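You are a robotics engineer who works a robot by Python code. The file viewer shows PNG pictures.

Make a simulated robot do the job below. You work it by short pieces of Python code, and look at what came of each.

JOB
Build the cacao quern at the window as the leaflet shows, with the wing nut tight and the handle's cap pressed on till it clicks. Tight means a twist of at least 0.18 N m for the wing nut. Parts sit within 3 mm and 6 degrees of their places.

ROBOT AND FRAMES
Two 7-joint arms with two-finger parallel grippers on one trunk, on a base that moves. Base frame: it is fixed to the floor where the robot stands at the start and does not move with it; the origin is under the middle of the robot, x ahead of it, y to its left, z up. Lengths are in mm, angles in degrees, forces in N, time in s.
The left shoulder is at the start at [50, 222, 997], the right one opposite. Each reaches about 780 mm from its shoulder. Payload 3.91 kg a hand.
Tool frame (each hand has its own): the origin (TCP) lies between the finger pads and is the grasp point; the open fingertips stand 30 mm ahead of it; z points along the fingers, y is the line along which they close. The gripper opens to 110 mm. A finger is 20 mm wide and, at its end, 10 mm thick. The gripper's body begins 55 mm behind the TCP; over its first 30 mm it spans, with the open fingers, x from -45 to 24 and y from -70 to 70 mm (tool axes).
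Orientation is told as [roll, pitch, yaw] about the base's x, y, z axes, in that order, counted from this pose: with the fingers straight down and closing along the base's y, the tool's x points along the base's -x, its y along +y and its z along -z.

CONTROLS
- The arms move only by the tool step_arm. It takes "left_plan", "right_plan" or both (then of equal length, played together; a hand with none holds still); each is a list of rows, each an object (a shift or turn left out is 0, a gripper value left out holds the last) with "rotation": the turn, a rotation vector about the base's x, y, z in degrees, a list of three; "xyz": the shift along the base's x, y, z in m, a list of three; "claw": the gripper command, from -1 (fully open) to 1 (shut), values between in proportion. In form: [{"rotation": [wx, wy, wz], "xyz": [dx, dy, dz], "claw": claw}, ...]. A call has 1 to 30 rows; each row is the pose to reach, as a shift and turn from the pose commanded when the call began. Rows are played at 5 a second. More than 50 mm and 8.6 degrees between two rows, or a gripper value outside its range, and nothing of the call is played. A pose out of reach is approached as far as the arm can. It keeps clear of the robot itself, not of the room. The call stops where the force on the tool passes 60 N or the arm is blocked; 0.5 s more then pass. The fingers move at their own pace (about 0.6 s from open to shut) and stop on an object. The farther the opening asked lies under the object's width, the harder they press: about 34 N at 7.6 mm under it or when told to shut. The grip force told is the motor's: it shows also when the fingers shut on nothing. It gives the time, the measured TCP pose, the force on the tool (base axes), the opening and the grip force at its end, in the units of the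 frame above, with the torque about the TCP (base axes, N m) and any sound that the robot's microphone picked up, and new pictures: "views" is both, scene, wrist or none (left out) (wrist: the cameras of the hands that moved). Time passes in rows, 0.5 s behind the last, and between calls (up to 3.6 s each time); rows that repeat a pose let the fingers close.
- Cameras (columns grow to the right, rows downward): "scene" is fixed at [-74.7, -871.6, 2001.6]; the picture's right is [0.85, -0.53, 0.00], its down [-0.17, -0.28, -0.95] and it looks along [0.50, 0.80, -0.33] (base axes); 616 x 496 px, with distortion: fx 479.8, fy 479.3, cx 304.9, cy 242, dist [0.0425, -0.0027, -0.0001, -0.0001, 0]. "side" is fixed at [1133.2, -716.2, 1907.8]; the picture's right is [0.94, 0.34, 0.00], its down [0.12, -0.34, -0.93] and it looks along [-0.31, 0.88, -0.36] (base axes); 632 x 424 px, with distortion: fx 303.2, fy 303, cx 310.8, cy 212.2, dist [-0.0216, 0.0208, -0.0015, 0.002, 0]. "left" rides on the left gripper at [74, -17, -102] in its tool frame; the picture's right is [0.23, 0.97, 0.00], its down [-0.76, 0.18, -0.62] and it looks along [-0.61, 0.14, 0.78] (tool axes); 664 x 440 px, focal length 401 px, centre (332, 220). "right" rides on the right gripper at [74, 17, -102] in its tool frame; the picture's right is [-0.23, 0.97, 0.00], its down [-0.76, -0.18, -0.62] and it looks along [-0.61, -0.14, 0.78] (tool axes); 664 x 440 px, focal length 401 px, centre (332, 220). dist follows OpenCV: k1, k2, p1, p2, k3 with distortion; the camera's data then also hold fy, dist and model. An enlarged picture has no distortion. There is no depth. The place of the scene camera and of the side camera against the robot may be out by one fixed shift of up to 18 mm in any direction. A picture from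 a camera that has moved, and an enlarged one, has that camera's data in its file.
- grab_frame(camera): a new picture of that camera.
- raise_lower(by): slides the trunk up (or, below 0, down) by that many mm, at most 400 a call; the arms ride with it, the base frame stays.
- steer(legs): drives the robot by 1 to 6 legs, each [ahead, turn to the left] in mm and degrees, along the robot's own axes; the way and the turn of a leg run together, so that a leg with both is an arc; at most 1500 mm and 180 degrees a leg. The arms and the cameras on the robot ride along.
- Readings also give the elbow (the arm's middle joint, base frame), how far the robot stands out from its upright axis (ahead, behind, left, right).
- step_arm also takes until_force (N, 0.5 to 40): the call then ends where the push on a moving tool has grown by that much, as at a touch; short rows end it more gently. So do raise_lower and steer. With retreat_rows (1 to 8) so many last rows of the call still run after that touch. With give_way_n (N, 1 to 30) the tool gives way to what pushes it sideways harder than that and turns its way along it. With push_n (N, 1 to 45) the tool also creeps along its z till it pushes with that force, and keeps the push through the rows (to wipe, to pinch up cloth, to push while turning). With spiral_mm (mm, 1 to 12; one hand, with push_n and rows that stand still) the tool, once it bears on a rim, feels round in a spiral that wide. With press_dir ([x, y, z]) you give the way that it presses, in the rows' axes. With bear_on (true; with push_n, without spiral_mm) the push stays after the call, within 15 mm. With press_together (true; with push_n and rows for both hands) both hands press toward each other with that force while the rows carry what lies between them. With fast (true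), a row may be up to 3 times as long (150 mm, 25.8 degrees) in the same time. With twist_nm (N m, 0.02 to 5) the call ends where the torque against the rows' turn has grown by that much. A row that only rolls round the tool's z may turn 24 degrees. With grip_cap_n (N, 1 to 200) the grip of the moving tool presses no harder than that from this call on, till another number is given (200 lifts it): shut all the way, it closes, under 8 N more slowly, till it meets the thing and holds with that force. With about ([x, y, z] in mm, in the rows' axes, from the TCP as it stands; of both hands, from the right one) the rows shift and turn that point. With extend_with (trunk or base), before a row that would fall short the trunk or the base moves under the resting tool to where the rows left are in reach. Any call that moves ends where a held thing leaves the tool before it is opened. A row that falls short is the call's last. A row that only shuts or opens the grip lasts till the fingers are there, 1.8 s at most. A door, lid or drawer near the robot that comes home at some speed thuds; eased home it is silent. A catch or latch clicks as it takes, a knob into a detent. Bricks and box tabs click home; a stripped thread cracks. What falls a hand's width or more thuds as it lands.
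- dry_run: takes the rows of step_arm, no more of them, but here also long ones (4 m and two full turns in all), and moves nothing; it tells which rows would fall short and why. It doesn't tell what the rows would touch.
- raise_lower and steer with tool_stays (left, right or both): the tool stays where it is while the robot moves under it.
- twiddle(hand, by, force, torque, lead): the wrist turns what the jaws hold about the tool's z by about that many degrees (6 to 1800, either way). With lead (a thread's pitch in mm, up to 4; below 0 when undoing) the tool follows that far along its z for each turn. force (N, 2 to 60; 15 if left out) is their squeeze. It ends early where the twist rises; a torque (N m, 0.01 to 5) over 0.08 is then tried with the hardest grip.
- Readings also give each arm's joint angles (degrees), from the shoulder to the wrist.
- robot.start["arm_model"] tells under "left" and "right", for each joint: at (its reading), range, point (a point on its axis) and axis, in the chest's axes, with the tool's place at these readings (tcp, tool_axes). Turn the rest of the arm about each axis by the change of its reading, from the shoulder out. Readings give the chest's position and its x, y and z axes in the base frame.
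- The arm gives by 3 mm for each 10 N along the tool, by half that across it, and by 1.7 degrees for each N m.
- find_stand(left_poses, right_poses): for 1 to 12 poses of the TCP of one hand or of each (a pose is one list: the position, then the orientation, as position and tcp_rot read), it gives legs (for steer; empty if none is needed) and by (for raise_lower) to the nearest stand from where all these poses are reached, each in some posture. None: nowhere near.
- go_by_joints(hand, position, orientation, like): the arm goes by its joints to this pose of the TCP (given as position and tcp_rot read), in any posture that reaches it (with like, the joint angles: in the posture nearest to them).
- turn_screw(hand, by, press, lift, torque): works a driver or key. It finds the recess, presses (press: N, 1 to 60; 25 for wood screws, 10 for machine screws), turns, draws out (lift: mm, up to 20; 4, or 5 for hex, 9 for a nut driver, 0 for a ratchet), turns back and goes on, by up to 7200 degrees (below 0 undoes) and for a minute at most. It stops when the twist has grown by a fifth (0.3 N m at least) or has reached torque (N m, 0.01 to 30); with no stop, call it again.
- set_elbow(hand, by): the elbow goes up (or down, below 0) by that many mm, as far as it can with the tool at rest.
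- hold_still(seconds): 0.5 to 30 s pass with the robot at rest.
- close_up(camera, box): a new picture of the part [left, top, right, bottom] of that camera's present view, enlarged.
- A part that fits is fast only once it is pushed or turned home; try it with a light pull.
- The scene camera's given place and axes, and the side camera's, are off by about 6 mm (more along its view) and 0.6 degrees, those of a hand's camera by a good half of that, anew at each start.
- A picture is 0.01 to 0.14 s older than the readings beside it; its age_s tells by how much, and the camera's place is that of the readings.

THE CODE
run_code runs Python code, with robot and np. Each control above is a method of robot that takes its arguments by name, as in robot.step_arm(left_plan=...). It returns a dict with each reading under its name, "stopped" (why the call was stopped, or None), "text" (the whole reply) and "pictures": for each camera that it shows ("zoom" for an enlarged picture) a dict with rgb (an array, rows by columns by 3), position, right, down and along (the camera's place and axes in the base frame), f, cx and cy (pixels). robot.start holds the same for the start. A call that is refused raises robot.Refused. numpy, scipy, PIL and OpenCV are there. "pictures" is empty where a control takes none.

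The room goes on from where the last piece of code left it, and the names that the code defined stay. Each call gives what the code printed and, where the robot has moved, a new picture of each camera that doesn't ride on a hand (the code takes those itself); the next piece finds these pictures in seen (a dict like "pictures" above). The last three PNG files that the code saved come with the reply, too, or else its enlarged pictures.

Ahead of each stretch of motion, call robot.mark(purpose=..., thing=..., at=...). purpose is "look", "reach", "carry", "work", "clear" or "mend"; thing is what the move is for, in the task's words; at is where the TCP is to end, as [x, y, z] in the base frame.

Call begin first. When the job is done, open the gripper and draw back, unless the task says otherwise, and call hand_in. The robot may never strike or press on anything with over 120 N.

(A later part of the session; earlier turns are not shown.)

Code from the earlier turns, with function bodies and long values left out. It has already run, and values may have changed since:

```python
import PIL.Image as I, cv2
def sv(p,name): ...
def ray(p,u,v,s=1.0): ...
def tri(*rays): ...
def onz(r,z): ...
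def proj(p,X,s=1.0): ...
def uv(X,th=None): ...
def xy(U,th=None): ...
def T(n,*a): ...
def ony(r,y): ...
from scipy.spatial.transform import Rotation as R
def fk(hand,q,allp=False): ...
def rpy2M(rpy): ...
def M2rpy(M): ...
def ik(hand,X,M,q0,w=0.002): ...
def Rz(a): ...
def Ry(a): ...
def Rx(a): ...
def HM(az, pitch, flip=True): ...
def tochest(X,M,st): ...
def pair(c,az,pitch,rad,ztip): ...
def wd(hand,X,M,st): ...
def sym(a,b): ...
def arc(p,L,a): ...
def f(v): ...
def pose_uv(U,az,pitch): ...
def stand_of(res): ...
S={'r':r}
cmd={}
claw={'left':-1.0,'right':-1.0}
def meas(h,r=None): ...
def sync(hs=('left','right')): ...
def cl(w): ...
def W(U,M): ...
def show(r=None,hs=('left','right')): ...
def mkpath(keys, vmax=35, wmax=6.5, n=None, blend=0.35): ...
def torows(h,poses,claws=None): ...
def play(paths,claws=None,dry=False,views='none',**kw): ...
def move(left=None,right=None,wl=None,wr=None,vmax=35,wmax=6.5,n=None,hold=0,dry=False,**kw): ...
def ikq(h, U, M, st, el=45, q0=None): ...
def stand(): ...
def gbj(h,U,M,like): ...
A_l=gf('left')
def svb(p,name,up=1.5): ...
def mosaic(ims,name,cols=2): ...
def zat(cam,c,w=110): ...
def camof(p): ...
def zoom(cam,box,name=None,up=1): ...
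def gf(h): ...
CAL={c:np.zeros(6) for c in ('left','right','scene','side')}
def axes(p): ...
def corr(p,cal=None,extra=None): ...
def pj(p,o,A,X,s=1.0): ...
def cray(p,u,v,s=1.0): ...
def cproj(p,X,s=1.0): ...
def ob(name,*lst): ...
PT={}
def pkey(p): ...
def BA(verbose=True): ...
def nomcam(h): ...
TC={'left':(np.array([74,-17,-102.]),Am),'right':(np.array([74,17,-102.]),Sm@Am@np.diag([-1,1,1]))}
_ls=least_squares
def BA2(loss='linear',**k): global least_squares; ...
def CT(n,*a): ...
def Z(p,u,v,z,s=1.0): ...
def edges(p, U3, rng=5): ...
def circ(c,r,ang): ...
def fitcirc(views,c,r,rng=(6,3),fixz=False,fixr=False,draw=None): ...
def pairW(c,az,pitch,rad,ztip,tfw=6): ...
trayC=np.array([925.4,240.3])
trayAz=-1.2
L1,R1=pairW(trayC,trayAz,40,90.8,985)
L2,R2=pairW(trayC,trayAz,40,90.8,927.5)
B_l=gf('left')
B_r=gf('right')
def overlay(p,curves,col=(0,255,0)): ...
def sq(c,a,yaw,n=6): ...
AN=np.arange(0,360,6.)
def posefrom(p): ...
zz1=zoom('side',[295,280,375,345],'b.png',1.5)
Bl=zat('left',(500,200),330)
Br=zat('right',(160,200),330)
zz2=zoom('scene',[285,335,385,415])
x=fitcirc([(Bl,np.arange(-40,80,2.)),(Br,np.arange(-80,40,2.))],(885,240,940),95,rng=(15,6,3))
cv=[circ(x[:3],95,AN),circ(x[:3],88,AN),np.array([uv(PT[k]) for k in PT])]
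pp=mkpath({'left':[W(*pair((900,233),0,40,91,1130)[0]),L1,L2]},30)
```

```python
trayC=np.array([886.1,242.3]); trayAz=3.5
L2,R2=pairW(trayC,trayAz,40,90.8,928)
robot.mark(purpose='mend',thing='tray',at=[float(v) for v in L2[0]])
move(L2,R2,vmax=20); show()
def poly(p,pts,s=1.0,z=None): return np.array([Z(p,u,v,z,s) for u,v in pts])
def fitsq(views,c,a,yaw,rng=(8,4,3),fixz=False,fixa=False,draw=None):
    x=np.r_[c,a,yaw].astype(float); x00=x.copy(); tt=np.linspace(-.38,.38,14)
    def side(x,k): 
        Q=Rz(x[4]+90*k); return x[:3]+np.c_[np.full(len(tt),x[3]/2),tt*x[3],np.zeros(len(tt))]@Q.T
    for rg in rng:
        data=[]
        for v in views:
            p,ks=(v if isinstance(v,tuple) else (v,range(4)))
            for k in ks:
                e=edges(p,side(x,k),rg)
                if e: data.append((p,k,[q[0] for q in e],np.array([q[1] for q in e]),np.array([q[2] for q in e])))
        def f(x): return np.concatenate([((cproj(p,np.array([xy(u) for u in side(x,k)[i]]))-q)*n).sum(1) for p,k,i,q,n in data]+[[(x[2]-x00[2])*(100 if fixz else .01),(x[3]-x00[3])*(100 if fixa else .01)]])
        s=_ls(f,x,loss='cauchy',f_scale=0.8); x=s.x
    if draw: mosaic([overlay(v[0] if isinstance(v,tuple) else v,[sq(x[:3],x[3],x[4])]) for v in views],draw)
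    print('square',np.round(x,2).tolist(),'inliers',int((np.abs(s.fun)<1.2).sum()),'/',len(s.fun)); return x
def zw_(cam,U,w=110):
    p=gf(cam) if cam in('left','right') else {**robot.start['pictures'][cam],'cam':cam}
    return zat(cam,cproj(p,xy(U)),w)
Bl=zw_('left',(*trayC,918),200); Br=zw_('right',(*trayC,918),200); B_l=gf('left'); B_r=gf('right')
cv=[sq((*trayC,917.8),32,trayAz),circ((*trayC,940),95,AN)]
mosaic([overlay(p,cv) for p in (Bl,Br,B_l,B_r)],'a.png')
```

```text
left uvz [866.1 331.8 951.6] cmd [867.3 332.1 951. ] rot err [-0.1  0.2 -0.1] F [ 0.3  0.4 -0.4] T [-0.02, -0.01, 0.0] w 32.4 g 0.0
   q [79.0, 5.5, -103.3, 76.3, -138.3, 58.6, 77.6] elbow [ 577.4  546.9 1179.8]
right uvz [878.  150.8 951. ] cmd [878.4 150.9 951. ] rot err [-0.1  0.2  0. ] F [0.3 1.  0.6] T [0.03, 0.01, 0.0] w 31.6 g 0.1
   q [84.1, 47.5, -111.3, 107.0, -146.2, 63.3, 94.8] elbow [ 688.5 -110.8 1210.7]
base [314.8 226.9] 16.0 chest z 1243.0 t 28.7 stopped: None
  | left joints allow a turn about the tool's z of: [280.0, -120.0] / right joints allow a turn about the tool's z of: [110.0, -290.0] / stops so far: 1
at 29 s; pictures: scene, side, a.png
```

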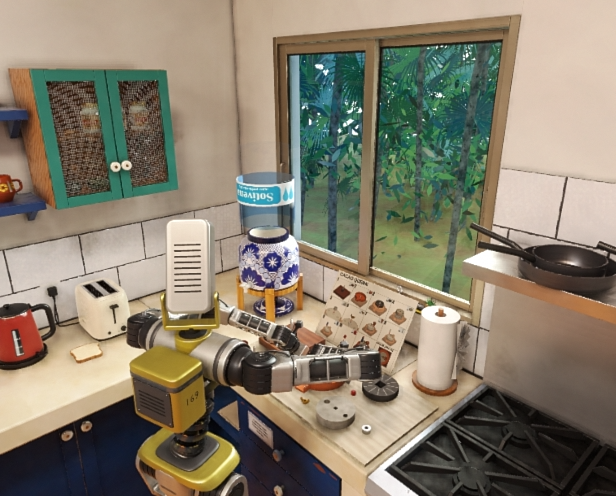

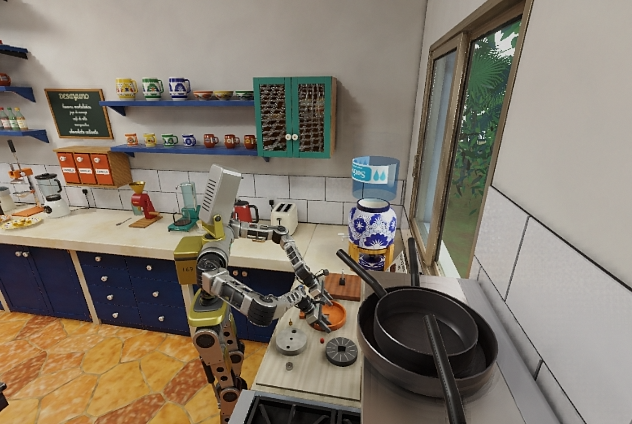

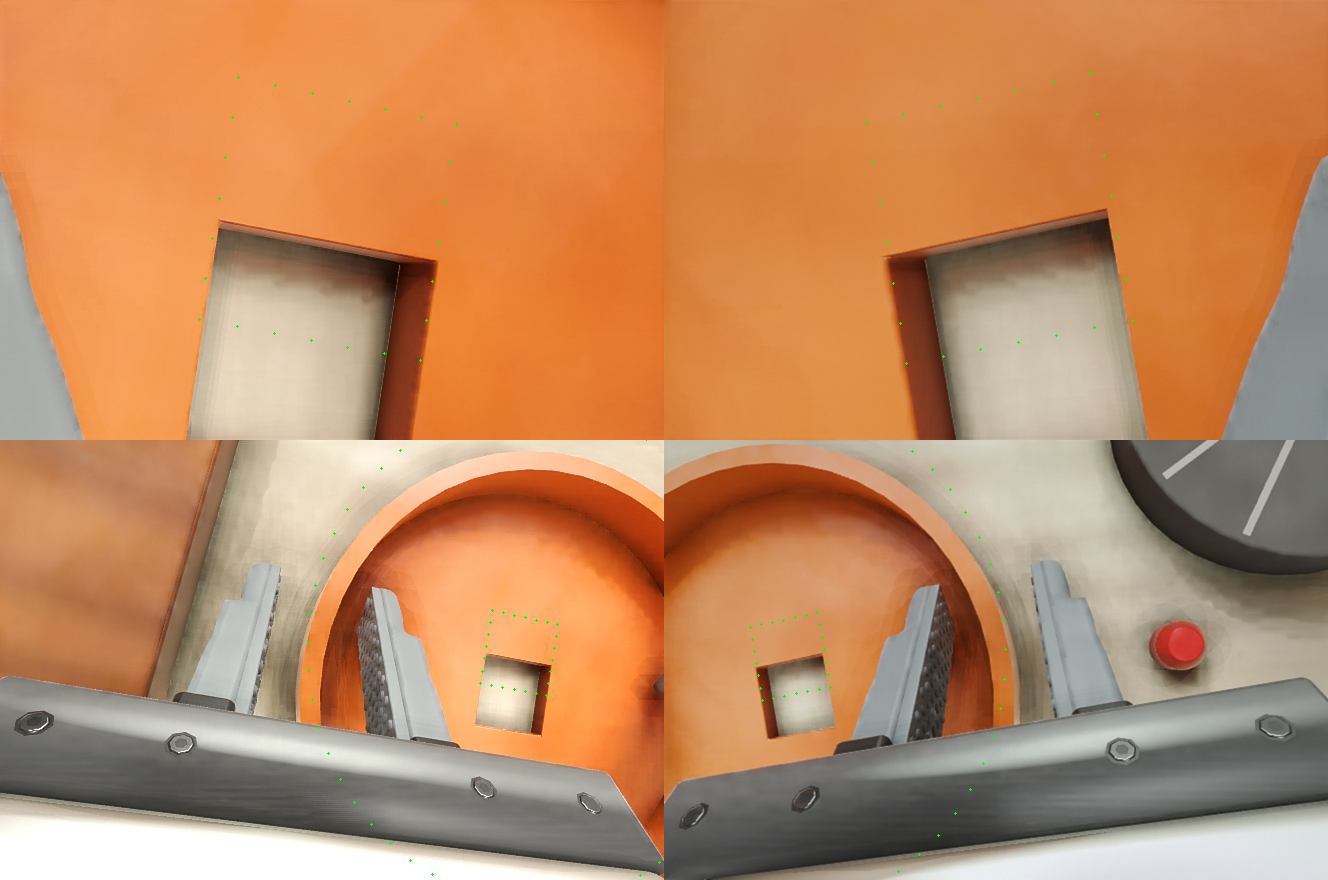

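```python
x=fitsq([Bl,Br,B_l,B_r],(867,241.3,917.8),32,4.5,rng=(10,5,3),fixa=True)
trayC=x[:2]; trayAz=x[4]
L2,R2=pairW(trayC,trayAz,40,90.8,928)
robot.mark(purpose='mend',thing='tray',at=[float(v) for v in L2[0]])
move(L2,R2,vmax=15); show()
Bl=zw_('left',(*trayC,918),200); Br=zw_('right',(*trayC,918),200); B_l=gf('left'); B_r=gf('right')
x=fitsq([Bl,Br],x[:3],32,x[4],rng=(10,5,3))
cv=[sq((*trayC,917.8),32,trayAz),circ((*trayC,940),95,AN)]
mosaic([overlay(p,cv) for p in (Bl,Br,B_l,B_r)],'a.png')
```

```text
square [867.71, 241.16, 918.55, 31.42, 3.9] inliers 153 / 164
left uvz [847.9 330.9 949.1] cmd [848.3 330.9 951. ] rot err [-0.1  0.2 -0.1] F [-0.6  0.2 -0.2] T [-0.02, 0.01, -0.02] w 32.4 g 0.0
   q [78.7, 7.3, -103.6, 81.6, -140.5, 61.3, 81.1] elbow [ 575.1  550.3 1179.6]
right uvz [859.7 149.4 951.9] cmd [860.6 149.7 951. ] rot err [-0.1  0.1  0.1] F [ 0.7  0.8 -0.7] T [0.01, -0.02, 0.0] w 31.6 g 0.1
   q [83.6, 49.0, -111.3, 111.1, -147.9, 65.3, 96.1] elbow [ 682.6 -118.8 1213.5]
base [314.8 226.9] 16.0 chest z 1243.0 t 29.8 stopped: None
  | left joints allow a turn about the tool's z of: [280.0, -120.0] / right joints allow a turn about the tool's z of: [110.0, -290.0] / stops so far: 1
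square [868.38, 242.32, 918.61, 31.64, 4.07] inliers 62 / 76
at 30 s; pictures: scene, side, a.png
```

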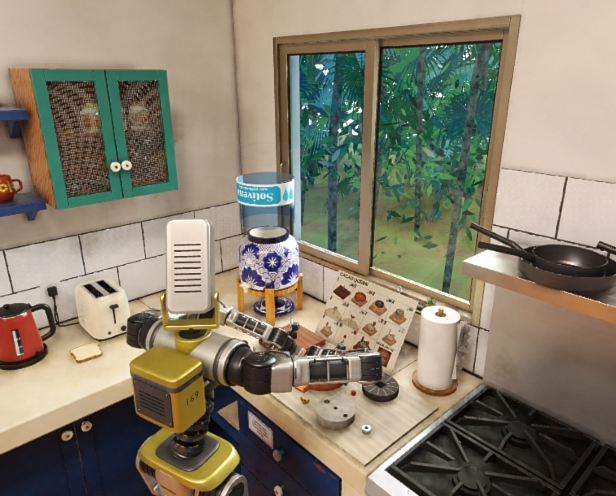

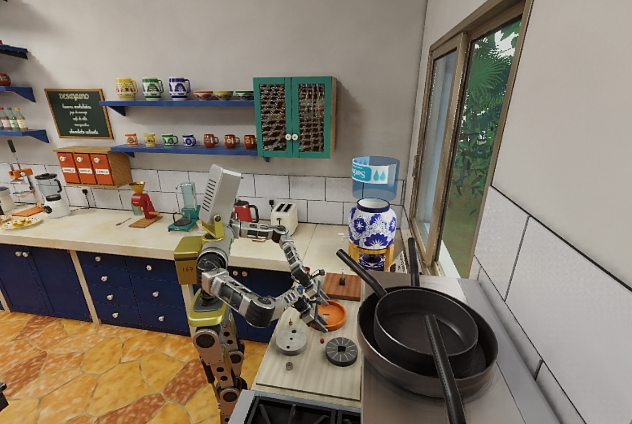

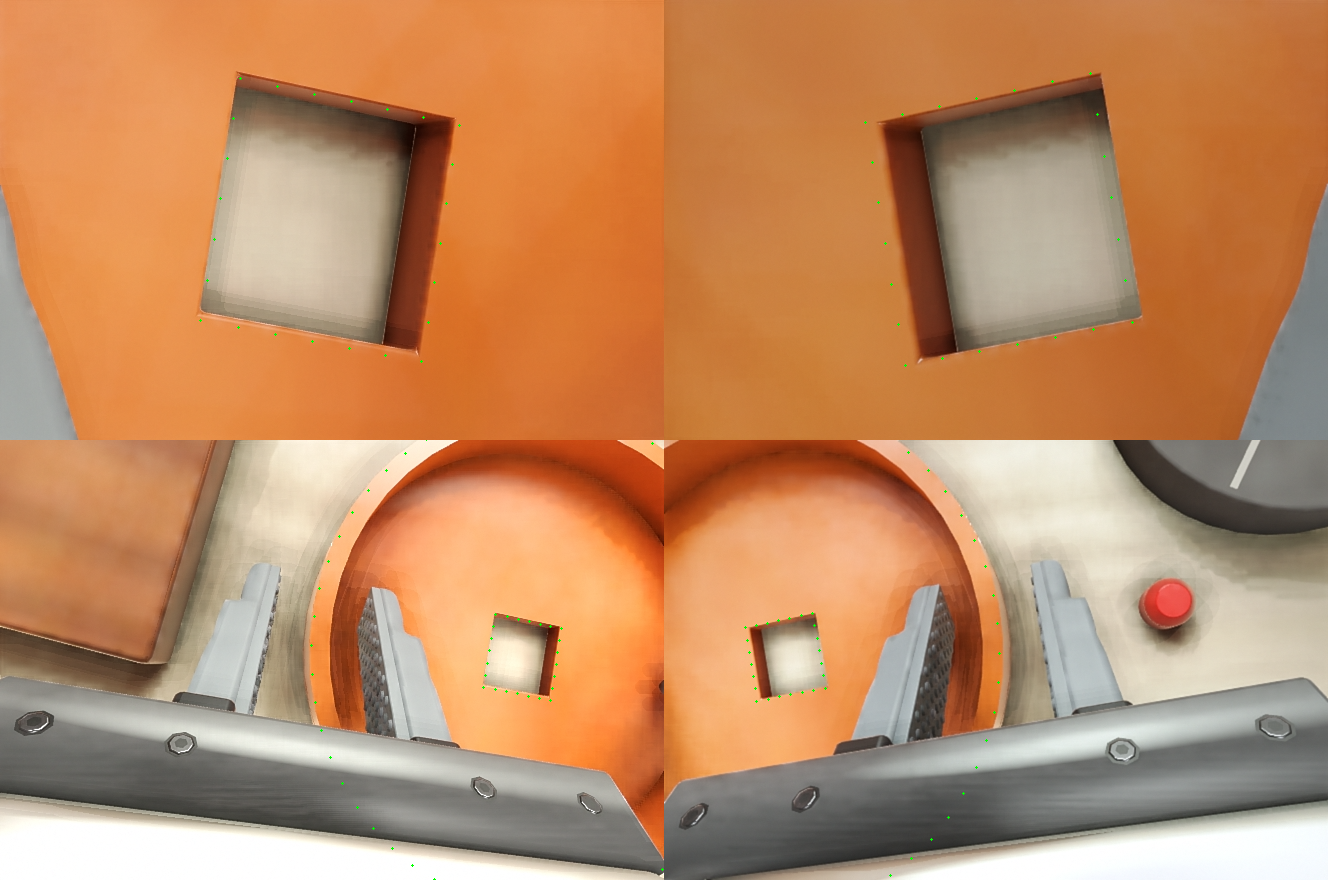

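```python
robot.mark(purpose='reach',thing='tray',at=[float(v) for v in L2[0]])
move(cmd['left'],cmd['right'],0,0,n=3); show()
r=S['r']
def rigid(c0,c1,dyaw,base=None):
    # move both commanded poses rigidly: point c0 -> c1 (counter frame), turned by dyaw
    base=base or cmd; Q=Rz(dyaw); a=xy(c0); b=xy(c1)
    return [(b+Q@(base[h][0]-a),Q@base[h][1]) for h in ('left','right')]
SP=np.array([930.4,479.7]); bdAz=-1.0
if 2<r['left_width']<12 and 2<r['right_width']<12:
    c0=np.r_[868.1,241.8,910.5]; dy=bdAz-4.0
    ks=[rigid(c0,c0+[0,0,50],0),rigid(c0,[895,330,1050],dy*.5),rigid(c0,[*SP,1050],dy)]
    robot.mark(purpose='carry',thing='tray',at=[float(v) for v in ks[-1][0][0]])
    move([k[0] for k in ks],[k[1] for k in ks],vmax=25); show()
    C_l=gf('left'); C_r=gf('right'); Cl=zw_('left',(*SP,1045),200); Cr=zw_('right',(*SP,1045),200)
    cv=[sq((*SP,1058),32,bdAz),np.r_[SP,1031.7]]
    mosaic([overlay(p,cv) for p in (Cl,Cr,C_l,C_r)],'a.png')
```

```text
left uvz [848.  330.5 950.5] cmd [848.3 330.9 951. ] rot err [-0.2  0.2  0.3] F [-1.  -2.   0.8] T [0.0, 0.09, 0.08] w 6.1 g 33.8
   q [78.8, 7.1, -103.5, 81.5, -140.4, 61.6, 81.3] elbow [ 575.6  554.1 1178.8]
right uvz [859.5 149.9 952.1] cmd [860.6 149.7 951. ] rot err [-0.3  0.4 -0.5] F [1.7 2.4 1.1] T [-0.11, 0.2, -0.29] w 5.6 g 34.3
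   q [83.7, 48.7, -111.2, 110.9, -147.2, 65.8, 96.2] elbow [ 682.5 -116.6 1214.2]
base [314.8 226.9] 16.0 chest z 1243.0 t 30.7 stopped: None
  | left joints allow a turn about the tool's z of: [280.0, -120.0] / right joints allow a turn about the tool's z of: [110.0, -290.0] / stops so far: 1
left uvz [ 918.9  570.8 1089.8] cmd [ 918.4  570.1 1090.5] rot err [-0.1  0.2  0.2] F [-0.  -2.4 -3. ] T [-0.01, 0.01, 0.2] w 6.0 g 34.2
   q [90.4, 30.3, -92.0, 67.5, -105.3, 51.5, 26.1] elbow [ 517.5  659.4 1243.7]
right uvz [ 915.   389.  1090.8] cmd [ 914.9  388.6 1090.5] rot err [-0.3  0.3  0. ] F [ 0.2  2.3 -4.2] T [-0.03, 0.07, -0.21] w 5.5 g 34.0
   q [94.2, 2.6, -98.2, 63.9, -122.5, 78.4, 84.1] elbow [ 707.8  119.6 1264.7]
base [314.8 226.9] 16.0 chest z 1243.0 t 34.4 stopped: None
  | left joints allow a turn about the tool's z of: [200.0, -150.0] / right joints allow a turn about the tool's z of: [110.0, -260.0] / stops so far: 1
at 34 s; pictures: scene, side, a.png
```

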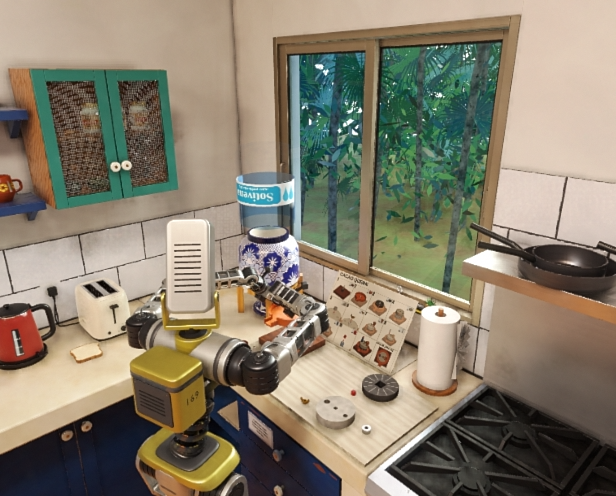

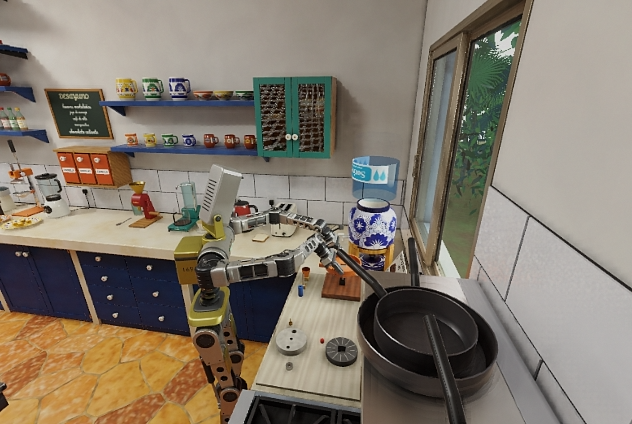

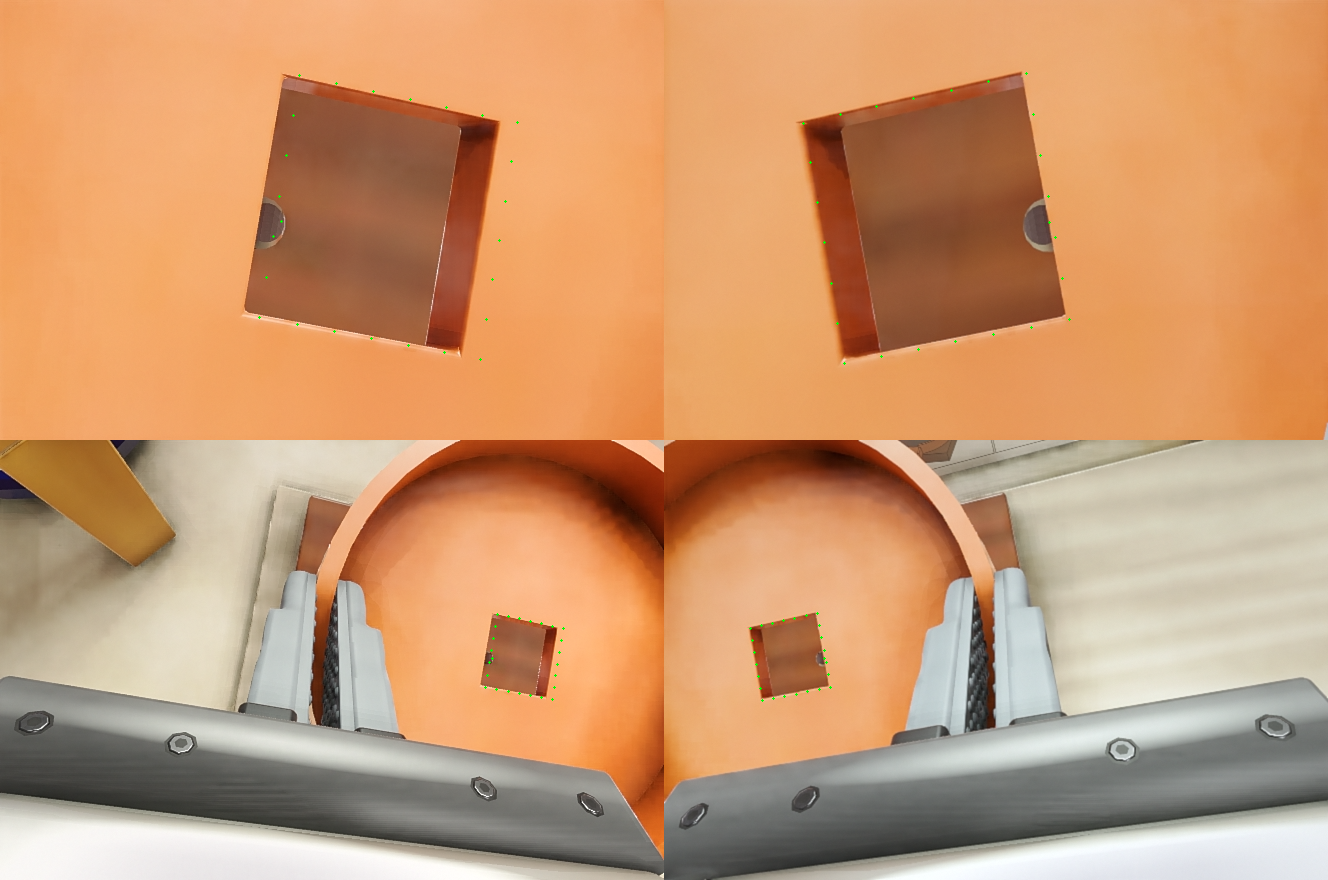

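```python
hc=[CT('c',(Cl,*a),(Cr,*b)) for a,b in [((282,74),(134,122)),((499,121),(360,71)),((461,356),(403,317)),((242,315),(177,363))]]
tp=CT('tip',(Cl,262,223),(Cr,383,224)); hcen=np.mean(hc,0)
yaw=np.degrees(np.arctan2(*(hc[0]+hc[1]-hc[2]-hc[3])[[1,0]]))
print('hole',hcen,'yaw',yaw,'tip-hole',tp-hcen)
```

```text
c [ 946.9  497.1 1056.8] [0.3 0.3]
c [ 946.6  464.7 1056.2] [0.3 0.3]
c [ 914.3  465.3 1056.1] [0.2 0.2]
c [ 914.8  497.6 1056.6] [0.1 0.1]
tip [ 930.2  481.4 1029.4] [0.3 0.3]
hole [ 930.6  481.2 1056.4] yaw -1.0237365864689847 tip-hole [ -0.5   0.3 -27. ]
at 34 s; pictures: none, as the robot has not moved
```

```python
def both(d,dyaw=0,c=None):
    c=np.r_[SP,1000] if c is None else np.array(c,float); return rigid(c,c+np.array(d,float),dyaw)
k=both([-.4,.2,-108]); robot.mark(purpose='carry',thing='tray',at=[float(v) for v in k[0][0]])
move(*both([-.4,.2,-68]),vmax=22); show()
move(*both([0,0,-45]),vmax=5,until_force=5); show()
D_l=gf('left'); D_r=gf('right'); Dl=zw_('left',(*SP,965),260); Dr=zw_('right',(*SP,965),260)
mosaic([Dl,Dr,D_l,D_r],'a.png')
```

```text
left uvz [ 918.9  571.2 1021.7] cmd [ 918.   570.3 1022.5] rot err [-0.1  0.2  0.2] F [-0.8 -2.6 -2.4] T [0.02, 0.03, 0.26] w 6.0 g 33.6
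   q [84.3, 29.2, -95.0, 65.3, -109.1, 44.0, 28.1] elbow [ 522.   653.  1211.9]
right uvz [ 914.6  389.8 1023.1] cmd [ 914.5  388.8 1022.5] rot err [-0.2  0.2 -0.2] F [ 0.3  2.9 -2.7] T [-0.09, -0.02, -0.27] w 5.5 g 33.8
   q [89.0, 1.1, -104.4, 61.6, -125.0, 71.9, 88.9] elbow [ 706.5  122.7 1234.2]
base [314.9 227. ] 16.0 chest z 1243.0 t 35.8 stopped: None
  | left joints allow a turn about the tool's z of: [200.0, -150.0] / right joints allow a turn about the tool's z of: [100.0, -270.0] / stops so far: 1
left uvz [917.6 570.7 985.1] cmd [917.6 570.7 985.1] rot err [0. 0. 0.] F [ 0.2 -1.2 -4. ] T [0.04, -0.1, 0.19] w 6.0 g 33.7
   q [80.4, 27.8, -95.6, 62.6, -111.4, 40.1, 28.5] elbow [ 524.   645.8 1197.5]
right uvz [915.1 389.2 985.4] cmd [915.1 389.2 985.4] rot err [0. 0. 0.] F [-0.7  1.7 -2.8] T [-0.04, 0.15, -0.26] w 5.5 g 34.0
   q [85.1, -0.1, -106.0, 58.8, -127.6, 69.1, 90.3] elbow [ 700.9  128.  1212.9]
base [314.8 226.9] 16.0 chest z 1242.9 t 38.4 stopped: stopped in row 11 (right hand): the force on the tool changed by as much as was asked; the commanded pose now lies on the row's line, as far along as the tool got
  | left joints allow a turn about the tool's z of: [200.0, -180.0] / right joints allow a turn about the tool's z of: [100.0, -270.0] / stops so far: 1 / stopped in row 11 (right hand): the force on the tool changed by as much as was asked; the commanded pose now lies on the row's line, as far along as the tool got
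at 38 s; pictures: scene, side, a.png
```

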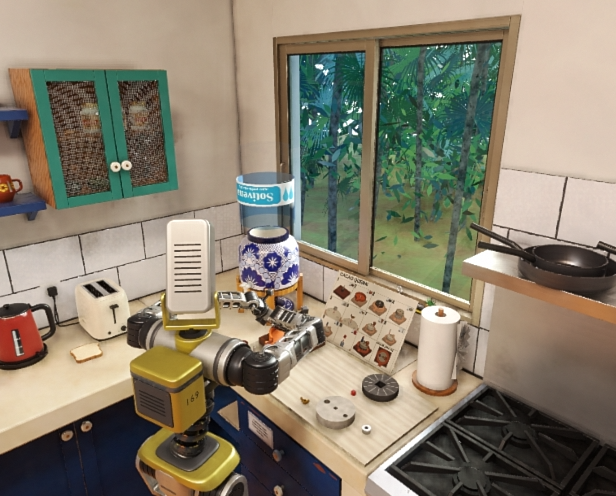

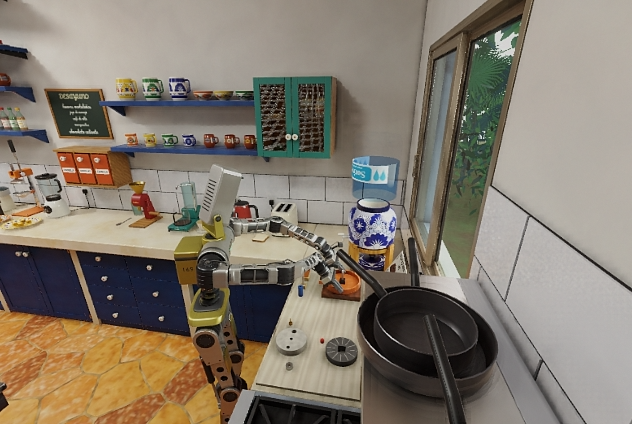

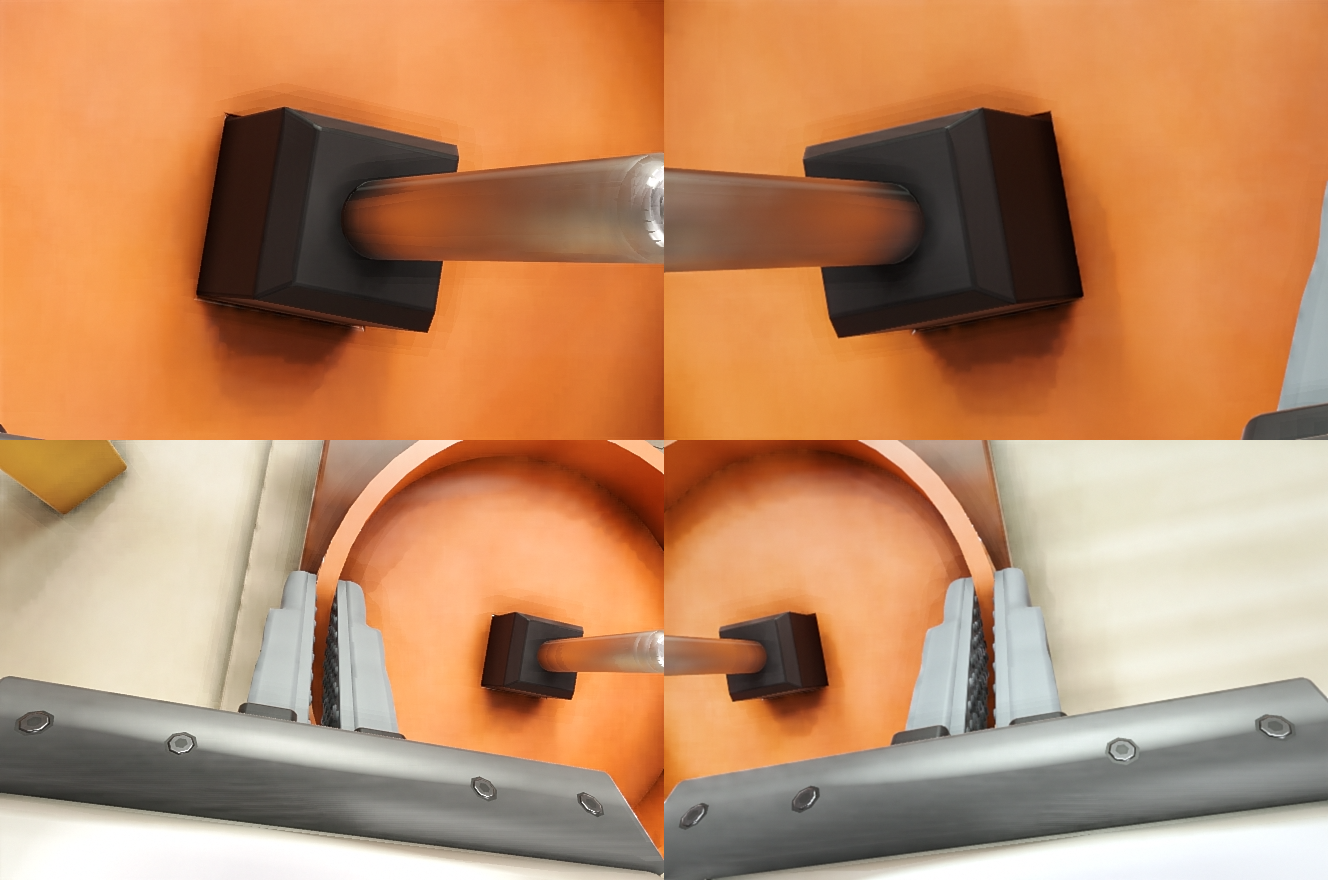

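```python
def play(paths,claws=None,dry=False,views='none',**kw):
    plans={h+'_plan':torows(h,p,(claws or {}).get(h)) for h,p in paths.items()}
    if dry: return robot.dry_run(**plans)
    r=robot.step_arm(**plans,views=views,**kw); S['r']=r
    for h,p in paths.items():
        prev=cmd[h]; cmd[h]=p[-1]
        if claws and claws.get(h) is not None:
            cc=[c for c in claws[h] if c is not None]
            if cc: claw[h]=cc[-1]
        if r['stopped'] and "row's line" in r['stopped'] and 'push_n' not in kw:
            Xm,Mm=meas(h); best=None; pp=[prev]+list(p)
            for a,b in zip(pp[:-1],pp[1:]):
                for t in np.linspace(0,1,21):
                    X=a[0]+(b[0]-a[0])*t; M=(R.from_rotvec(t*R.from_matrix(b[1]@a[1].T).as_rotvec())).as_matrix()@a[1]
                    d=np.linalg.norm(X-Xm)+30*R.from_matrix(M@Mm.T).magnitude()
                    if best is None or d<best[0]: best=(d,X,M)
            cmd[h]=best[1:]
        elif r['stopped'] or 'push_n' in kw or 'give_way_n' in kw: cmd[h]=meas(h)
    return r
for h,kk in zip(('left','right'),k): cmd[h]=(np.r_[kk[0][:2],985.2],kk[1])
move(*both([0,0,-4]),n=2,hold=1); show()
```

```text
left uvz [920.1 570.7 983.1] cmd [918.  570.3 981.2] rot err [ 0.  -0.1  0.1] F [-0.3 -2.5 -1.3] T [0.06, 0.0, 0.13] w 5.5 g 33.5
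   q [80.2, 27.7, -95.5, 62.3, -111.2, 40.0, 28.1] elbow [ 526.5  647.5 1194.5]
right uvz [914.7 389.  984.5] cmd [914.5 388.8 981.2] rot err [-0.2  0.4 -0.4] F [ 1.1  3.8 -3. ] T [-0.1, 0.19, -0.3] w 5.5 g 33.8
   q [84.9, -0.2, -106.1, 58.5, -127.6, 69.0, 90.3] elbow [ 704.1  128.8 1210.8]
base [314.9 227. ] 16.0 chest z 1243.0 t 39.3 stopped: None
  | left joints allow a turn about the tool's z of: [200.0, -180.0] / right joints allow a turn about the tool's z of: [100.0, -270.0] / stops so far: 1
at 39 s; pictures: scene, side
```

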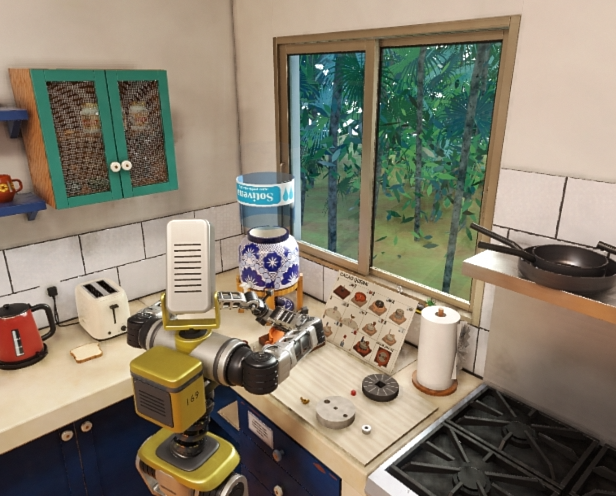

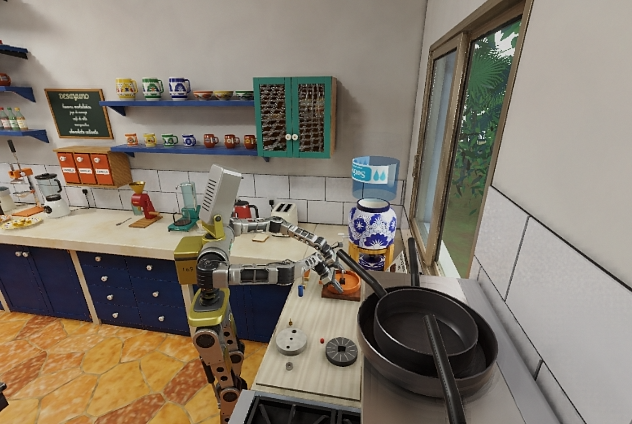

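```python
Dl=zw_('left',(*SP,965),200); Dr=zw_('right',(*SP,965),200); Ds=zw_('side',(*SP,950),70); Dc=zw_('scene',(860,480,950),80)
mosaic([Dl,Dr,Ds,Dc],'a.png')
```

```text
at 39 s; pictures: a.png
```

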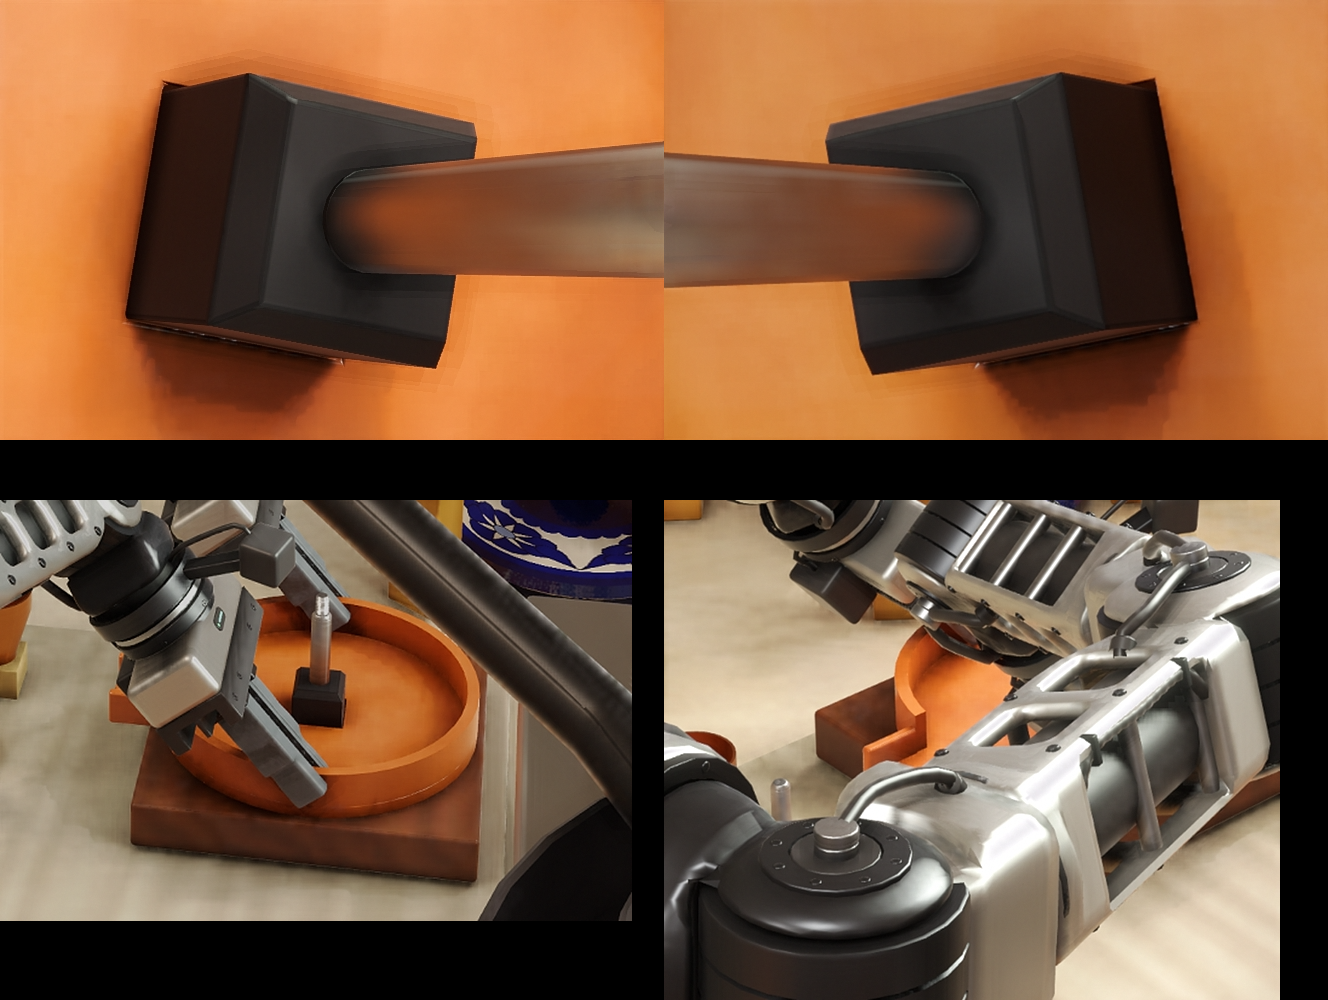

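```python
def toolray(p,u,v,s=1.0):
    h=p['cam']; o,A=TC[h]; c=CAL[h]; o=o+A@c[:3]; A=A@R.from_rotvec(np.radians(c[3:])).as_matrix()
    u=(u+0.5)/s-0.5; v=(v+0.5)/s-0.5; d=A@[(u-p['cx'])/p['f'],(v-p['cy'])/p['f'],1]; return o,d/np.linalg.norm(d)
def onax(r_,ax,val): o,d=r_; return o+d*(val-o[ax])/d[ax]
for u,v in [(205,153),(165,195),(125,198),(75,250),(0,310)]: print(onax(toolray(A_l,u,v,1.5),0,9))
k=both([0,0,105]); robot.mark(purpose='clear',thing='tray',at=[float(v) for v in k[0][0]])
paths=mkpath({'left':[cmd['left'],k[0]],'right':[cmd['right'],k[1]]},28)
for h in paths: paths[h]=[cmd[h]]*2+paths[h]
play(paths,{h:[cl(30)]*len(paths[h]) for h in paths}); show()
E_l=gf('left'); E_r=gf('right'); El=zw_('left',(*SP,1000),200); Er=zw_('right',(*SP,1000),200)
bedC=np.array([956.1,34.1]); bedAz=-1.2
robot.mark(purpose='reach',thing='bed stone',at=[float(v) for v in pairW(bedC,bedAz,40,95,927)[0][0]])
r=robot.steer(legs=[[0,-26]]); S['r']=r; sync(); show()
F_l=gf('left'); F_r=gf('right')
mosaic([El,Er,F_l,F_r],'a.png')
```

```text
[  9.  -65.7  26.8]
[  9.  -65.5   5.7]
[  9.  -71.1   1.7]
[  9.  -70.3 -17.2]
[  9.  -71.5 -34.3]
left uvz [ 918.   570.1 1087.3] cmd [ 918.   570.3 1086.2] rot err [-0.   0.1  0.2] F [-0.7  0.3  0.2] T [0.02, -0.02, 0.02] w 29.6 g 0.1
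   q [89.7, 30.4, -91.4, 67.5, -105.9, 51.4, 25.9] elbow [ 518.6  657.6 1241.6]
right uvz [ 914.8  388.7 1087. ] cmd [ 914.5  388.8 1086.2] rot err [0.1 0.1 0.1] F [-0.5  1.  -0.3] T [-0.01, 0.0, 0.01] w 30.6 g 0.1
   q [94.8, 3.0, -100.1, 64.7, -121.4, 76.8, 85.1] elbow [ 709.3  113.7 1264.7]
base [314.9 227. ] 16.0 chest z 1243.0 t 41.6 stopped: None
  | left joints allow a turn about the tool's z of: [200.0, -150.0] / right joints allow a turn about the tool's z of: [100.0, -260.0] / stops so far: 1
left uvz [1005.9  272.9 1088.1] cmd [1005.9  272.9 1088.1] rot err [0. 0. 0.] F [ 0.5  0.1 -0.7] T [0.01, 0.0, -0.01] w 29.6 g 0.0
   q [89.7, 30.4, -91.4, 67.7, -106.0, 51.4, 26.0] elbow [ 686.2  526.6 1240.8]
right uvz [ 925.   111.8 1086.8] cmd [ 925.   111.8 1086.8] rot err [0. 0. 0.] F [ 0.4 -0.2 -0.8] T [-0.01, 0.01, 0.0] w 30.6 g 0.0
   q [94.7, 2.7, -100.1, 64.3, -121.5, 77.1, 85.4] elbow [ 620.1  -42.1 1266. ]
base [311.3 225.4] -9.6 chest z 1243.0 t 43.7 stopped: None
  | stops so far: 1
at 44 s; pictures: scene, side, a.png
```

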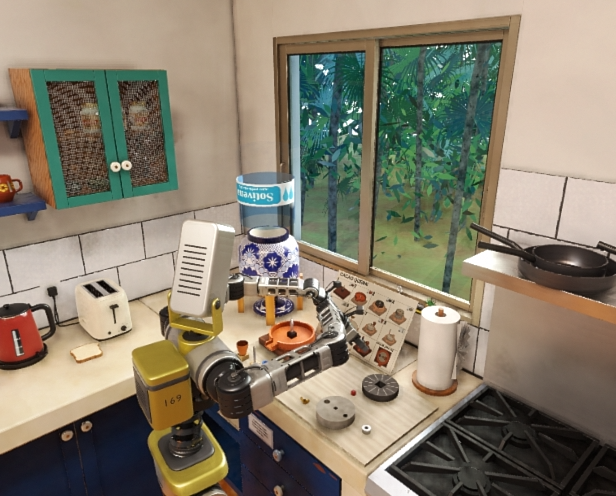

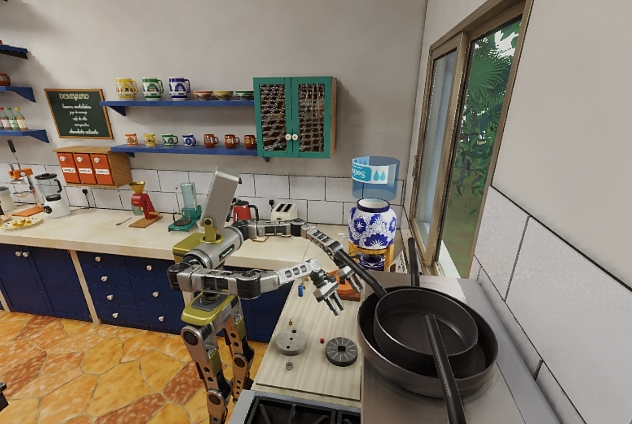

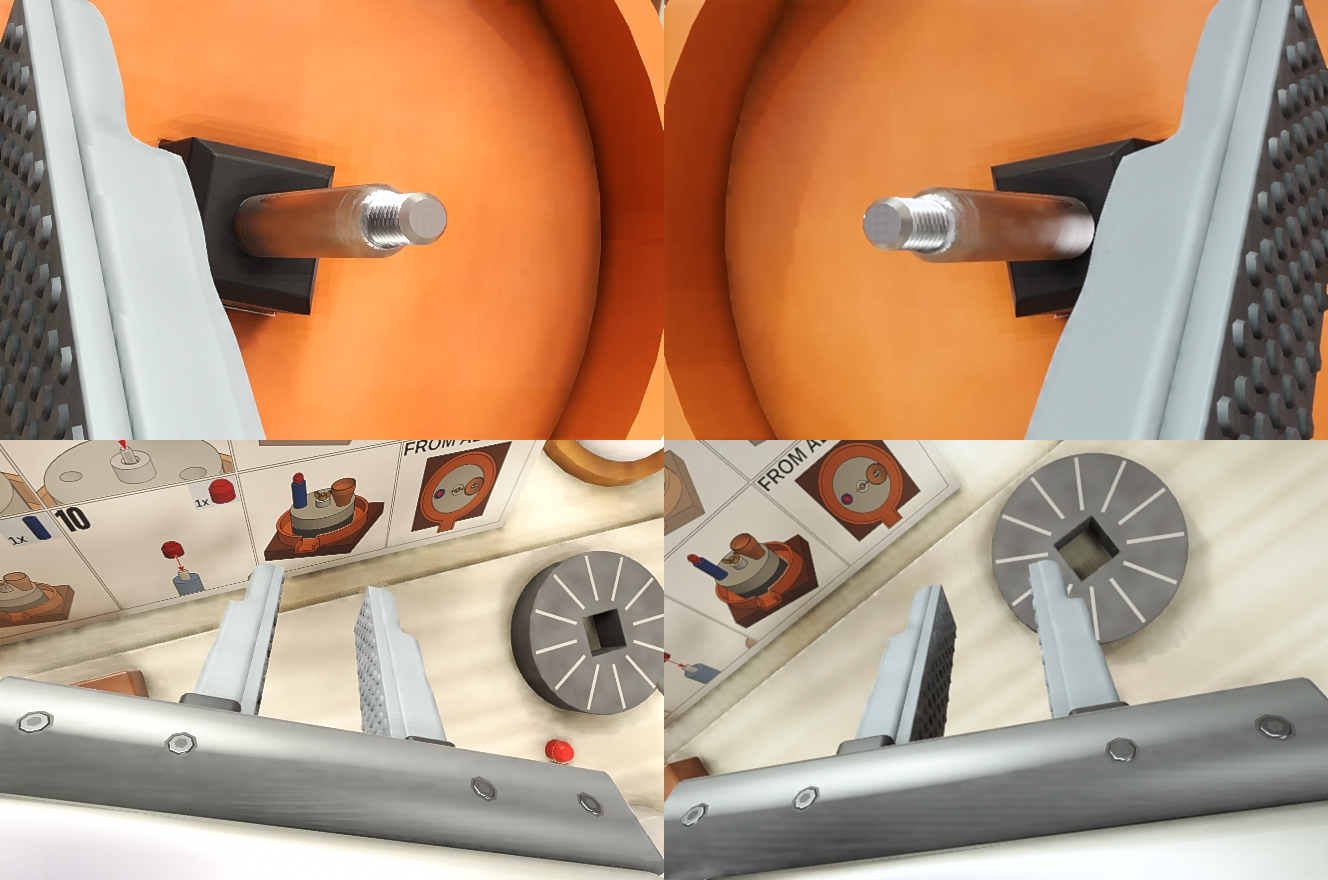

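```python
print(CT('tip',(El,427,218),(Er,218,223)))
x=fitcirc([F_l,F_r],(956.1,34.1,935.5),64.6,rng=(6,3),fixr=True)
L1,R1=pairW(bedC,bedAz,40,97,955,7)
Lm,Rm=pairW(bedC+[5,35],-7,40,96,1000,7)
print(move([Lm,L1],[Rm,R1],dry=True)['text'])
move([Lm,L1],[Rm,R1],vmax=30); show()
def cmdpic(p,wgt=1.0):
    # camera pose from the commanded tool pose (free air), which is less noisy than one reading
    h=p['cam']; X,M=cmd[h]; o,A=TC[h]; q=dict(p); A2=M@A
    q['position']=X+M@o; q['right'],q['down'],q['along']=A2.T; return q
G_l=gf('left'); G_r=gf('right')
x=fitcirc([G_l,G_r],(956.1,34.1,935.5),64.6,rng=(6,3),fixr=True)
Gl2=zw_('left',(*bedC,935),260); Gr2=zw_('right',(*bedC,935),260)
xs=fitsq([Gl2,Gr2],x[:3],32,bedAz,rng=(10,5,3))
mosaic([overlay(p,[circ(x[:3],64.6,AN),sq(xs[:3],xs[3],xs[4])]) for p in (Gl2,Gr2,G_l,G_r)],'a.png')
```

```text
tip [ 929.8  480.4 1031.8] [0.2 0.2]
[ 929.8  480.4 1031.8]
circle [955.41, 33.76, 934.77, 64.6] inliers 113 / 145
every row is in reach
left uvz [945.7 132.8 980.2] cmd [945.9 131.3 978. ] rot err [-0.2 -0.   0.1] F [-0.2  0.2 -0.8] T [-0.02, 0.02, 0.06] w 29.6 g 0.0
   q [80.4, 2.5, -98.7, 57.3, -133.4, 63.8, 78.4] elbow [ 688.4  383.4 1189.4]
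right uvz [941.5 -65.4 981.8] cmd [941.8 -62.6 978. ] rot err [-0.1 -0.  -0.3] F [-0.3 -0.1  0.6] T [-0.03, 0.0, -0.01] w 30.6 g 0.0
   q [83.5, 29.6, -102.4, 66.7, -117.9, 41.1, 45.9] elbow [ 566.3 -173.  1210.2]
base [311.3 225.4] -9.6 chest z 1243.0 t 46.1 stopped: None
  | left joints allow a turn about the tool's z of: [260.0, -110.0] / right joints allow a turn about the tool's z of: [160.0, -230.0] / stops so far: 1
circle [955.83, 34.84, 935.55, 64.6] inliers 70 / 116
square [956.07, 35.0, 935.37, 32.16, -1.34] inliers 66 / 84
at 46 s; pictures: scene, side, a.png
```

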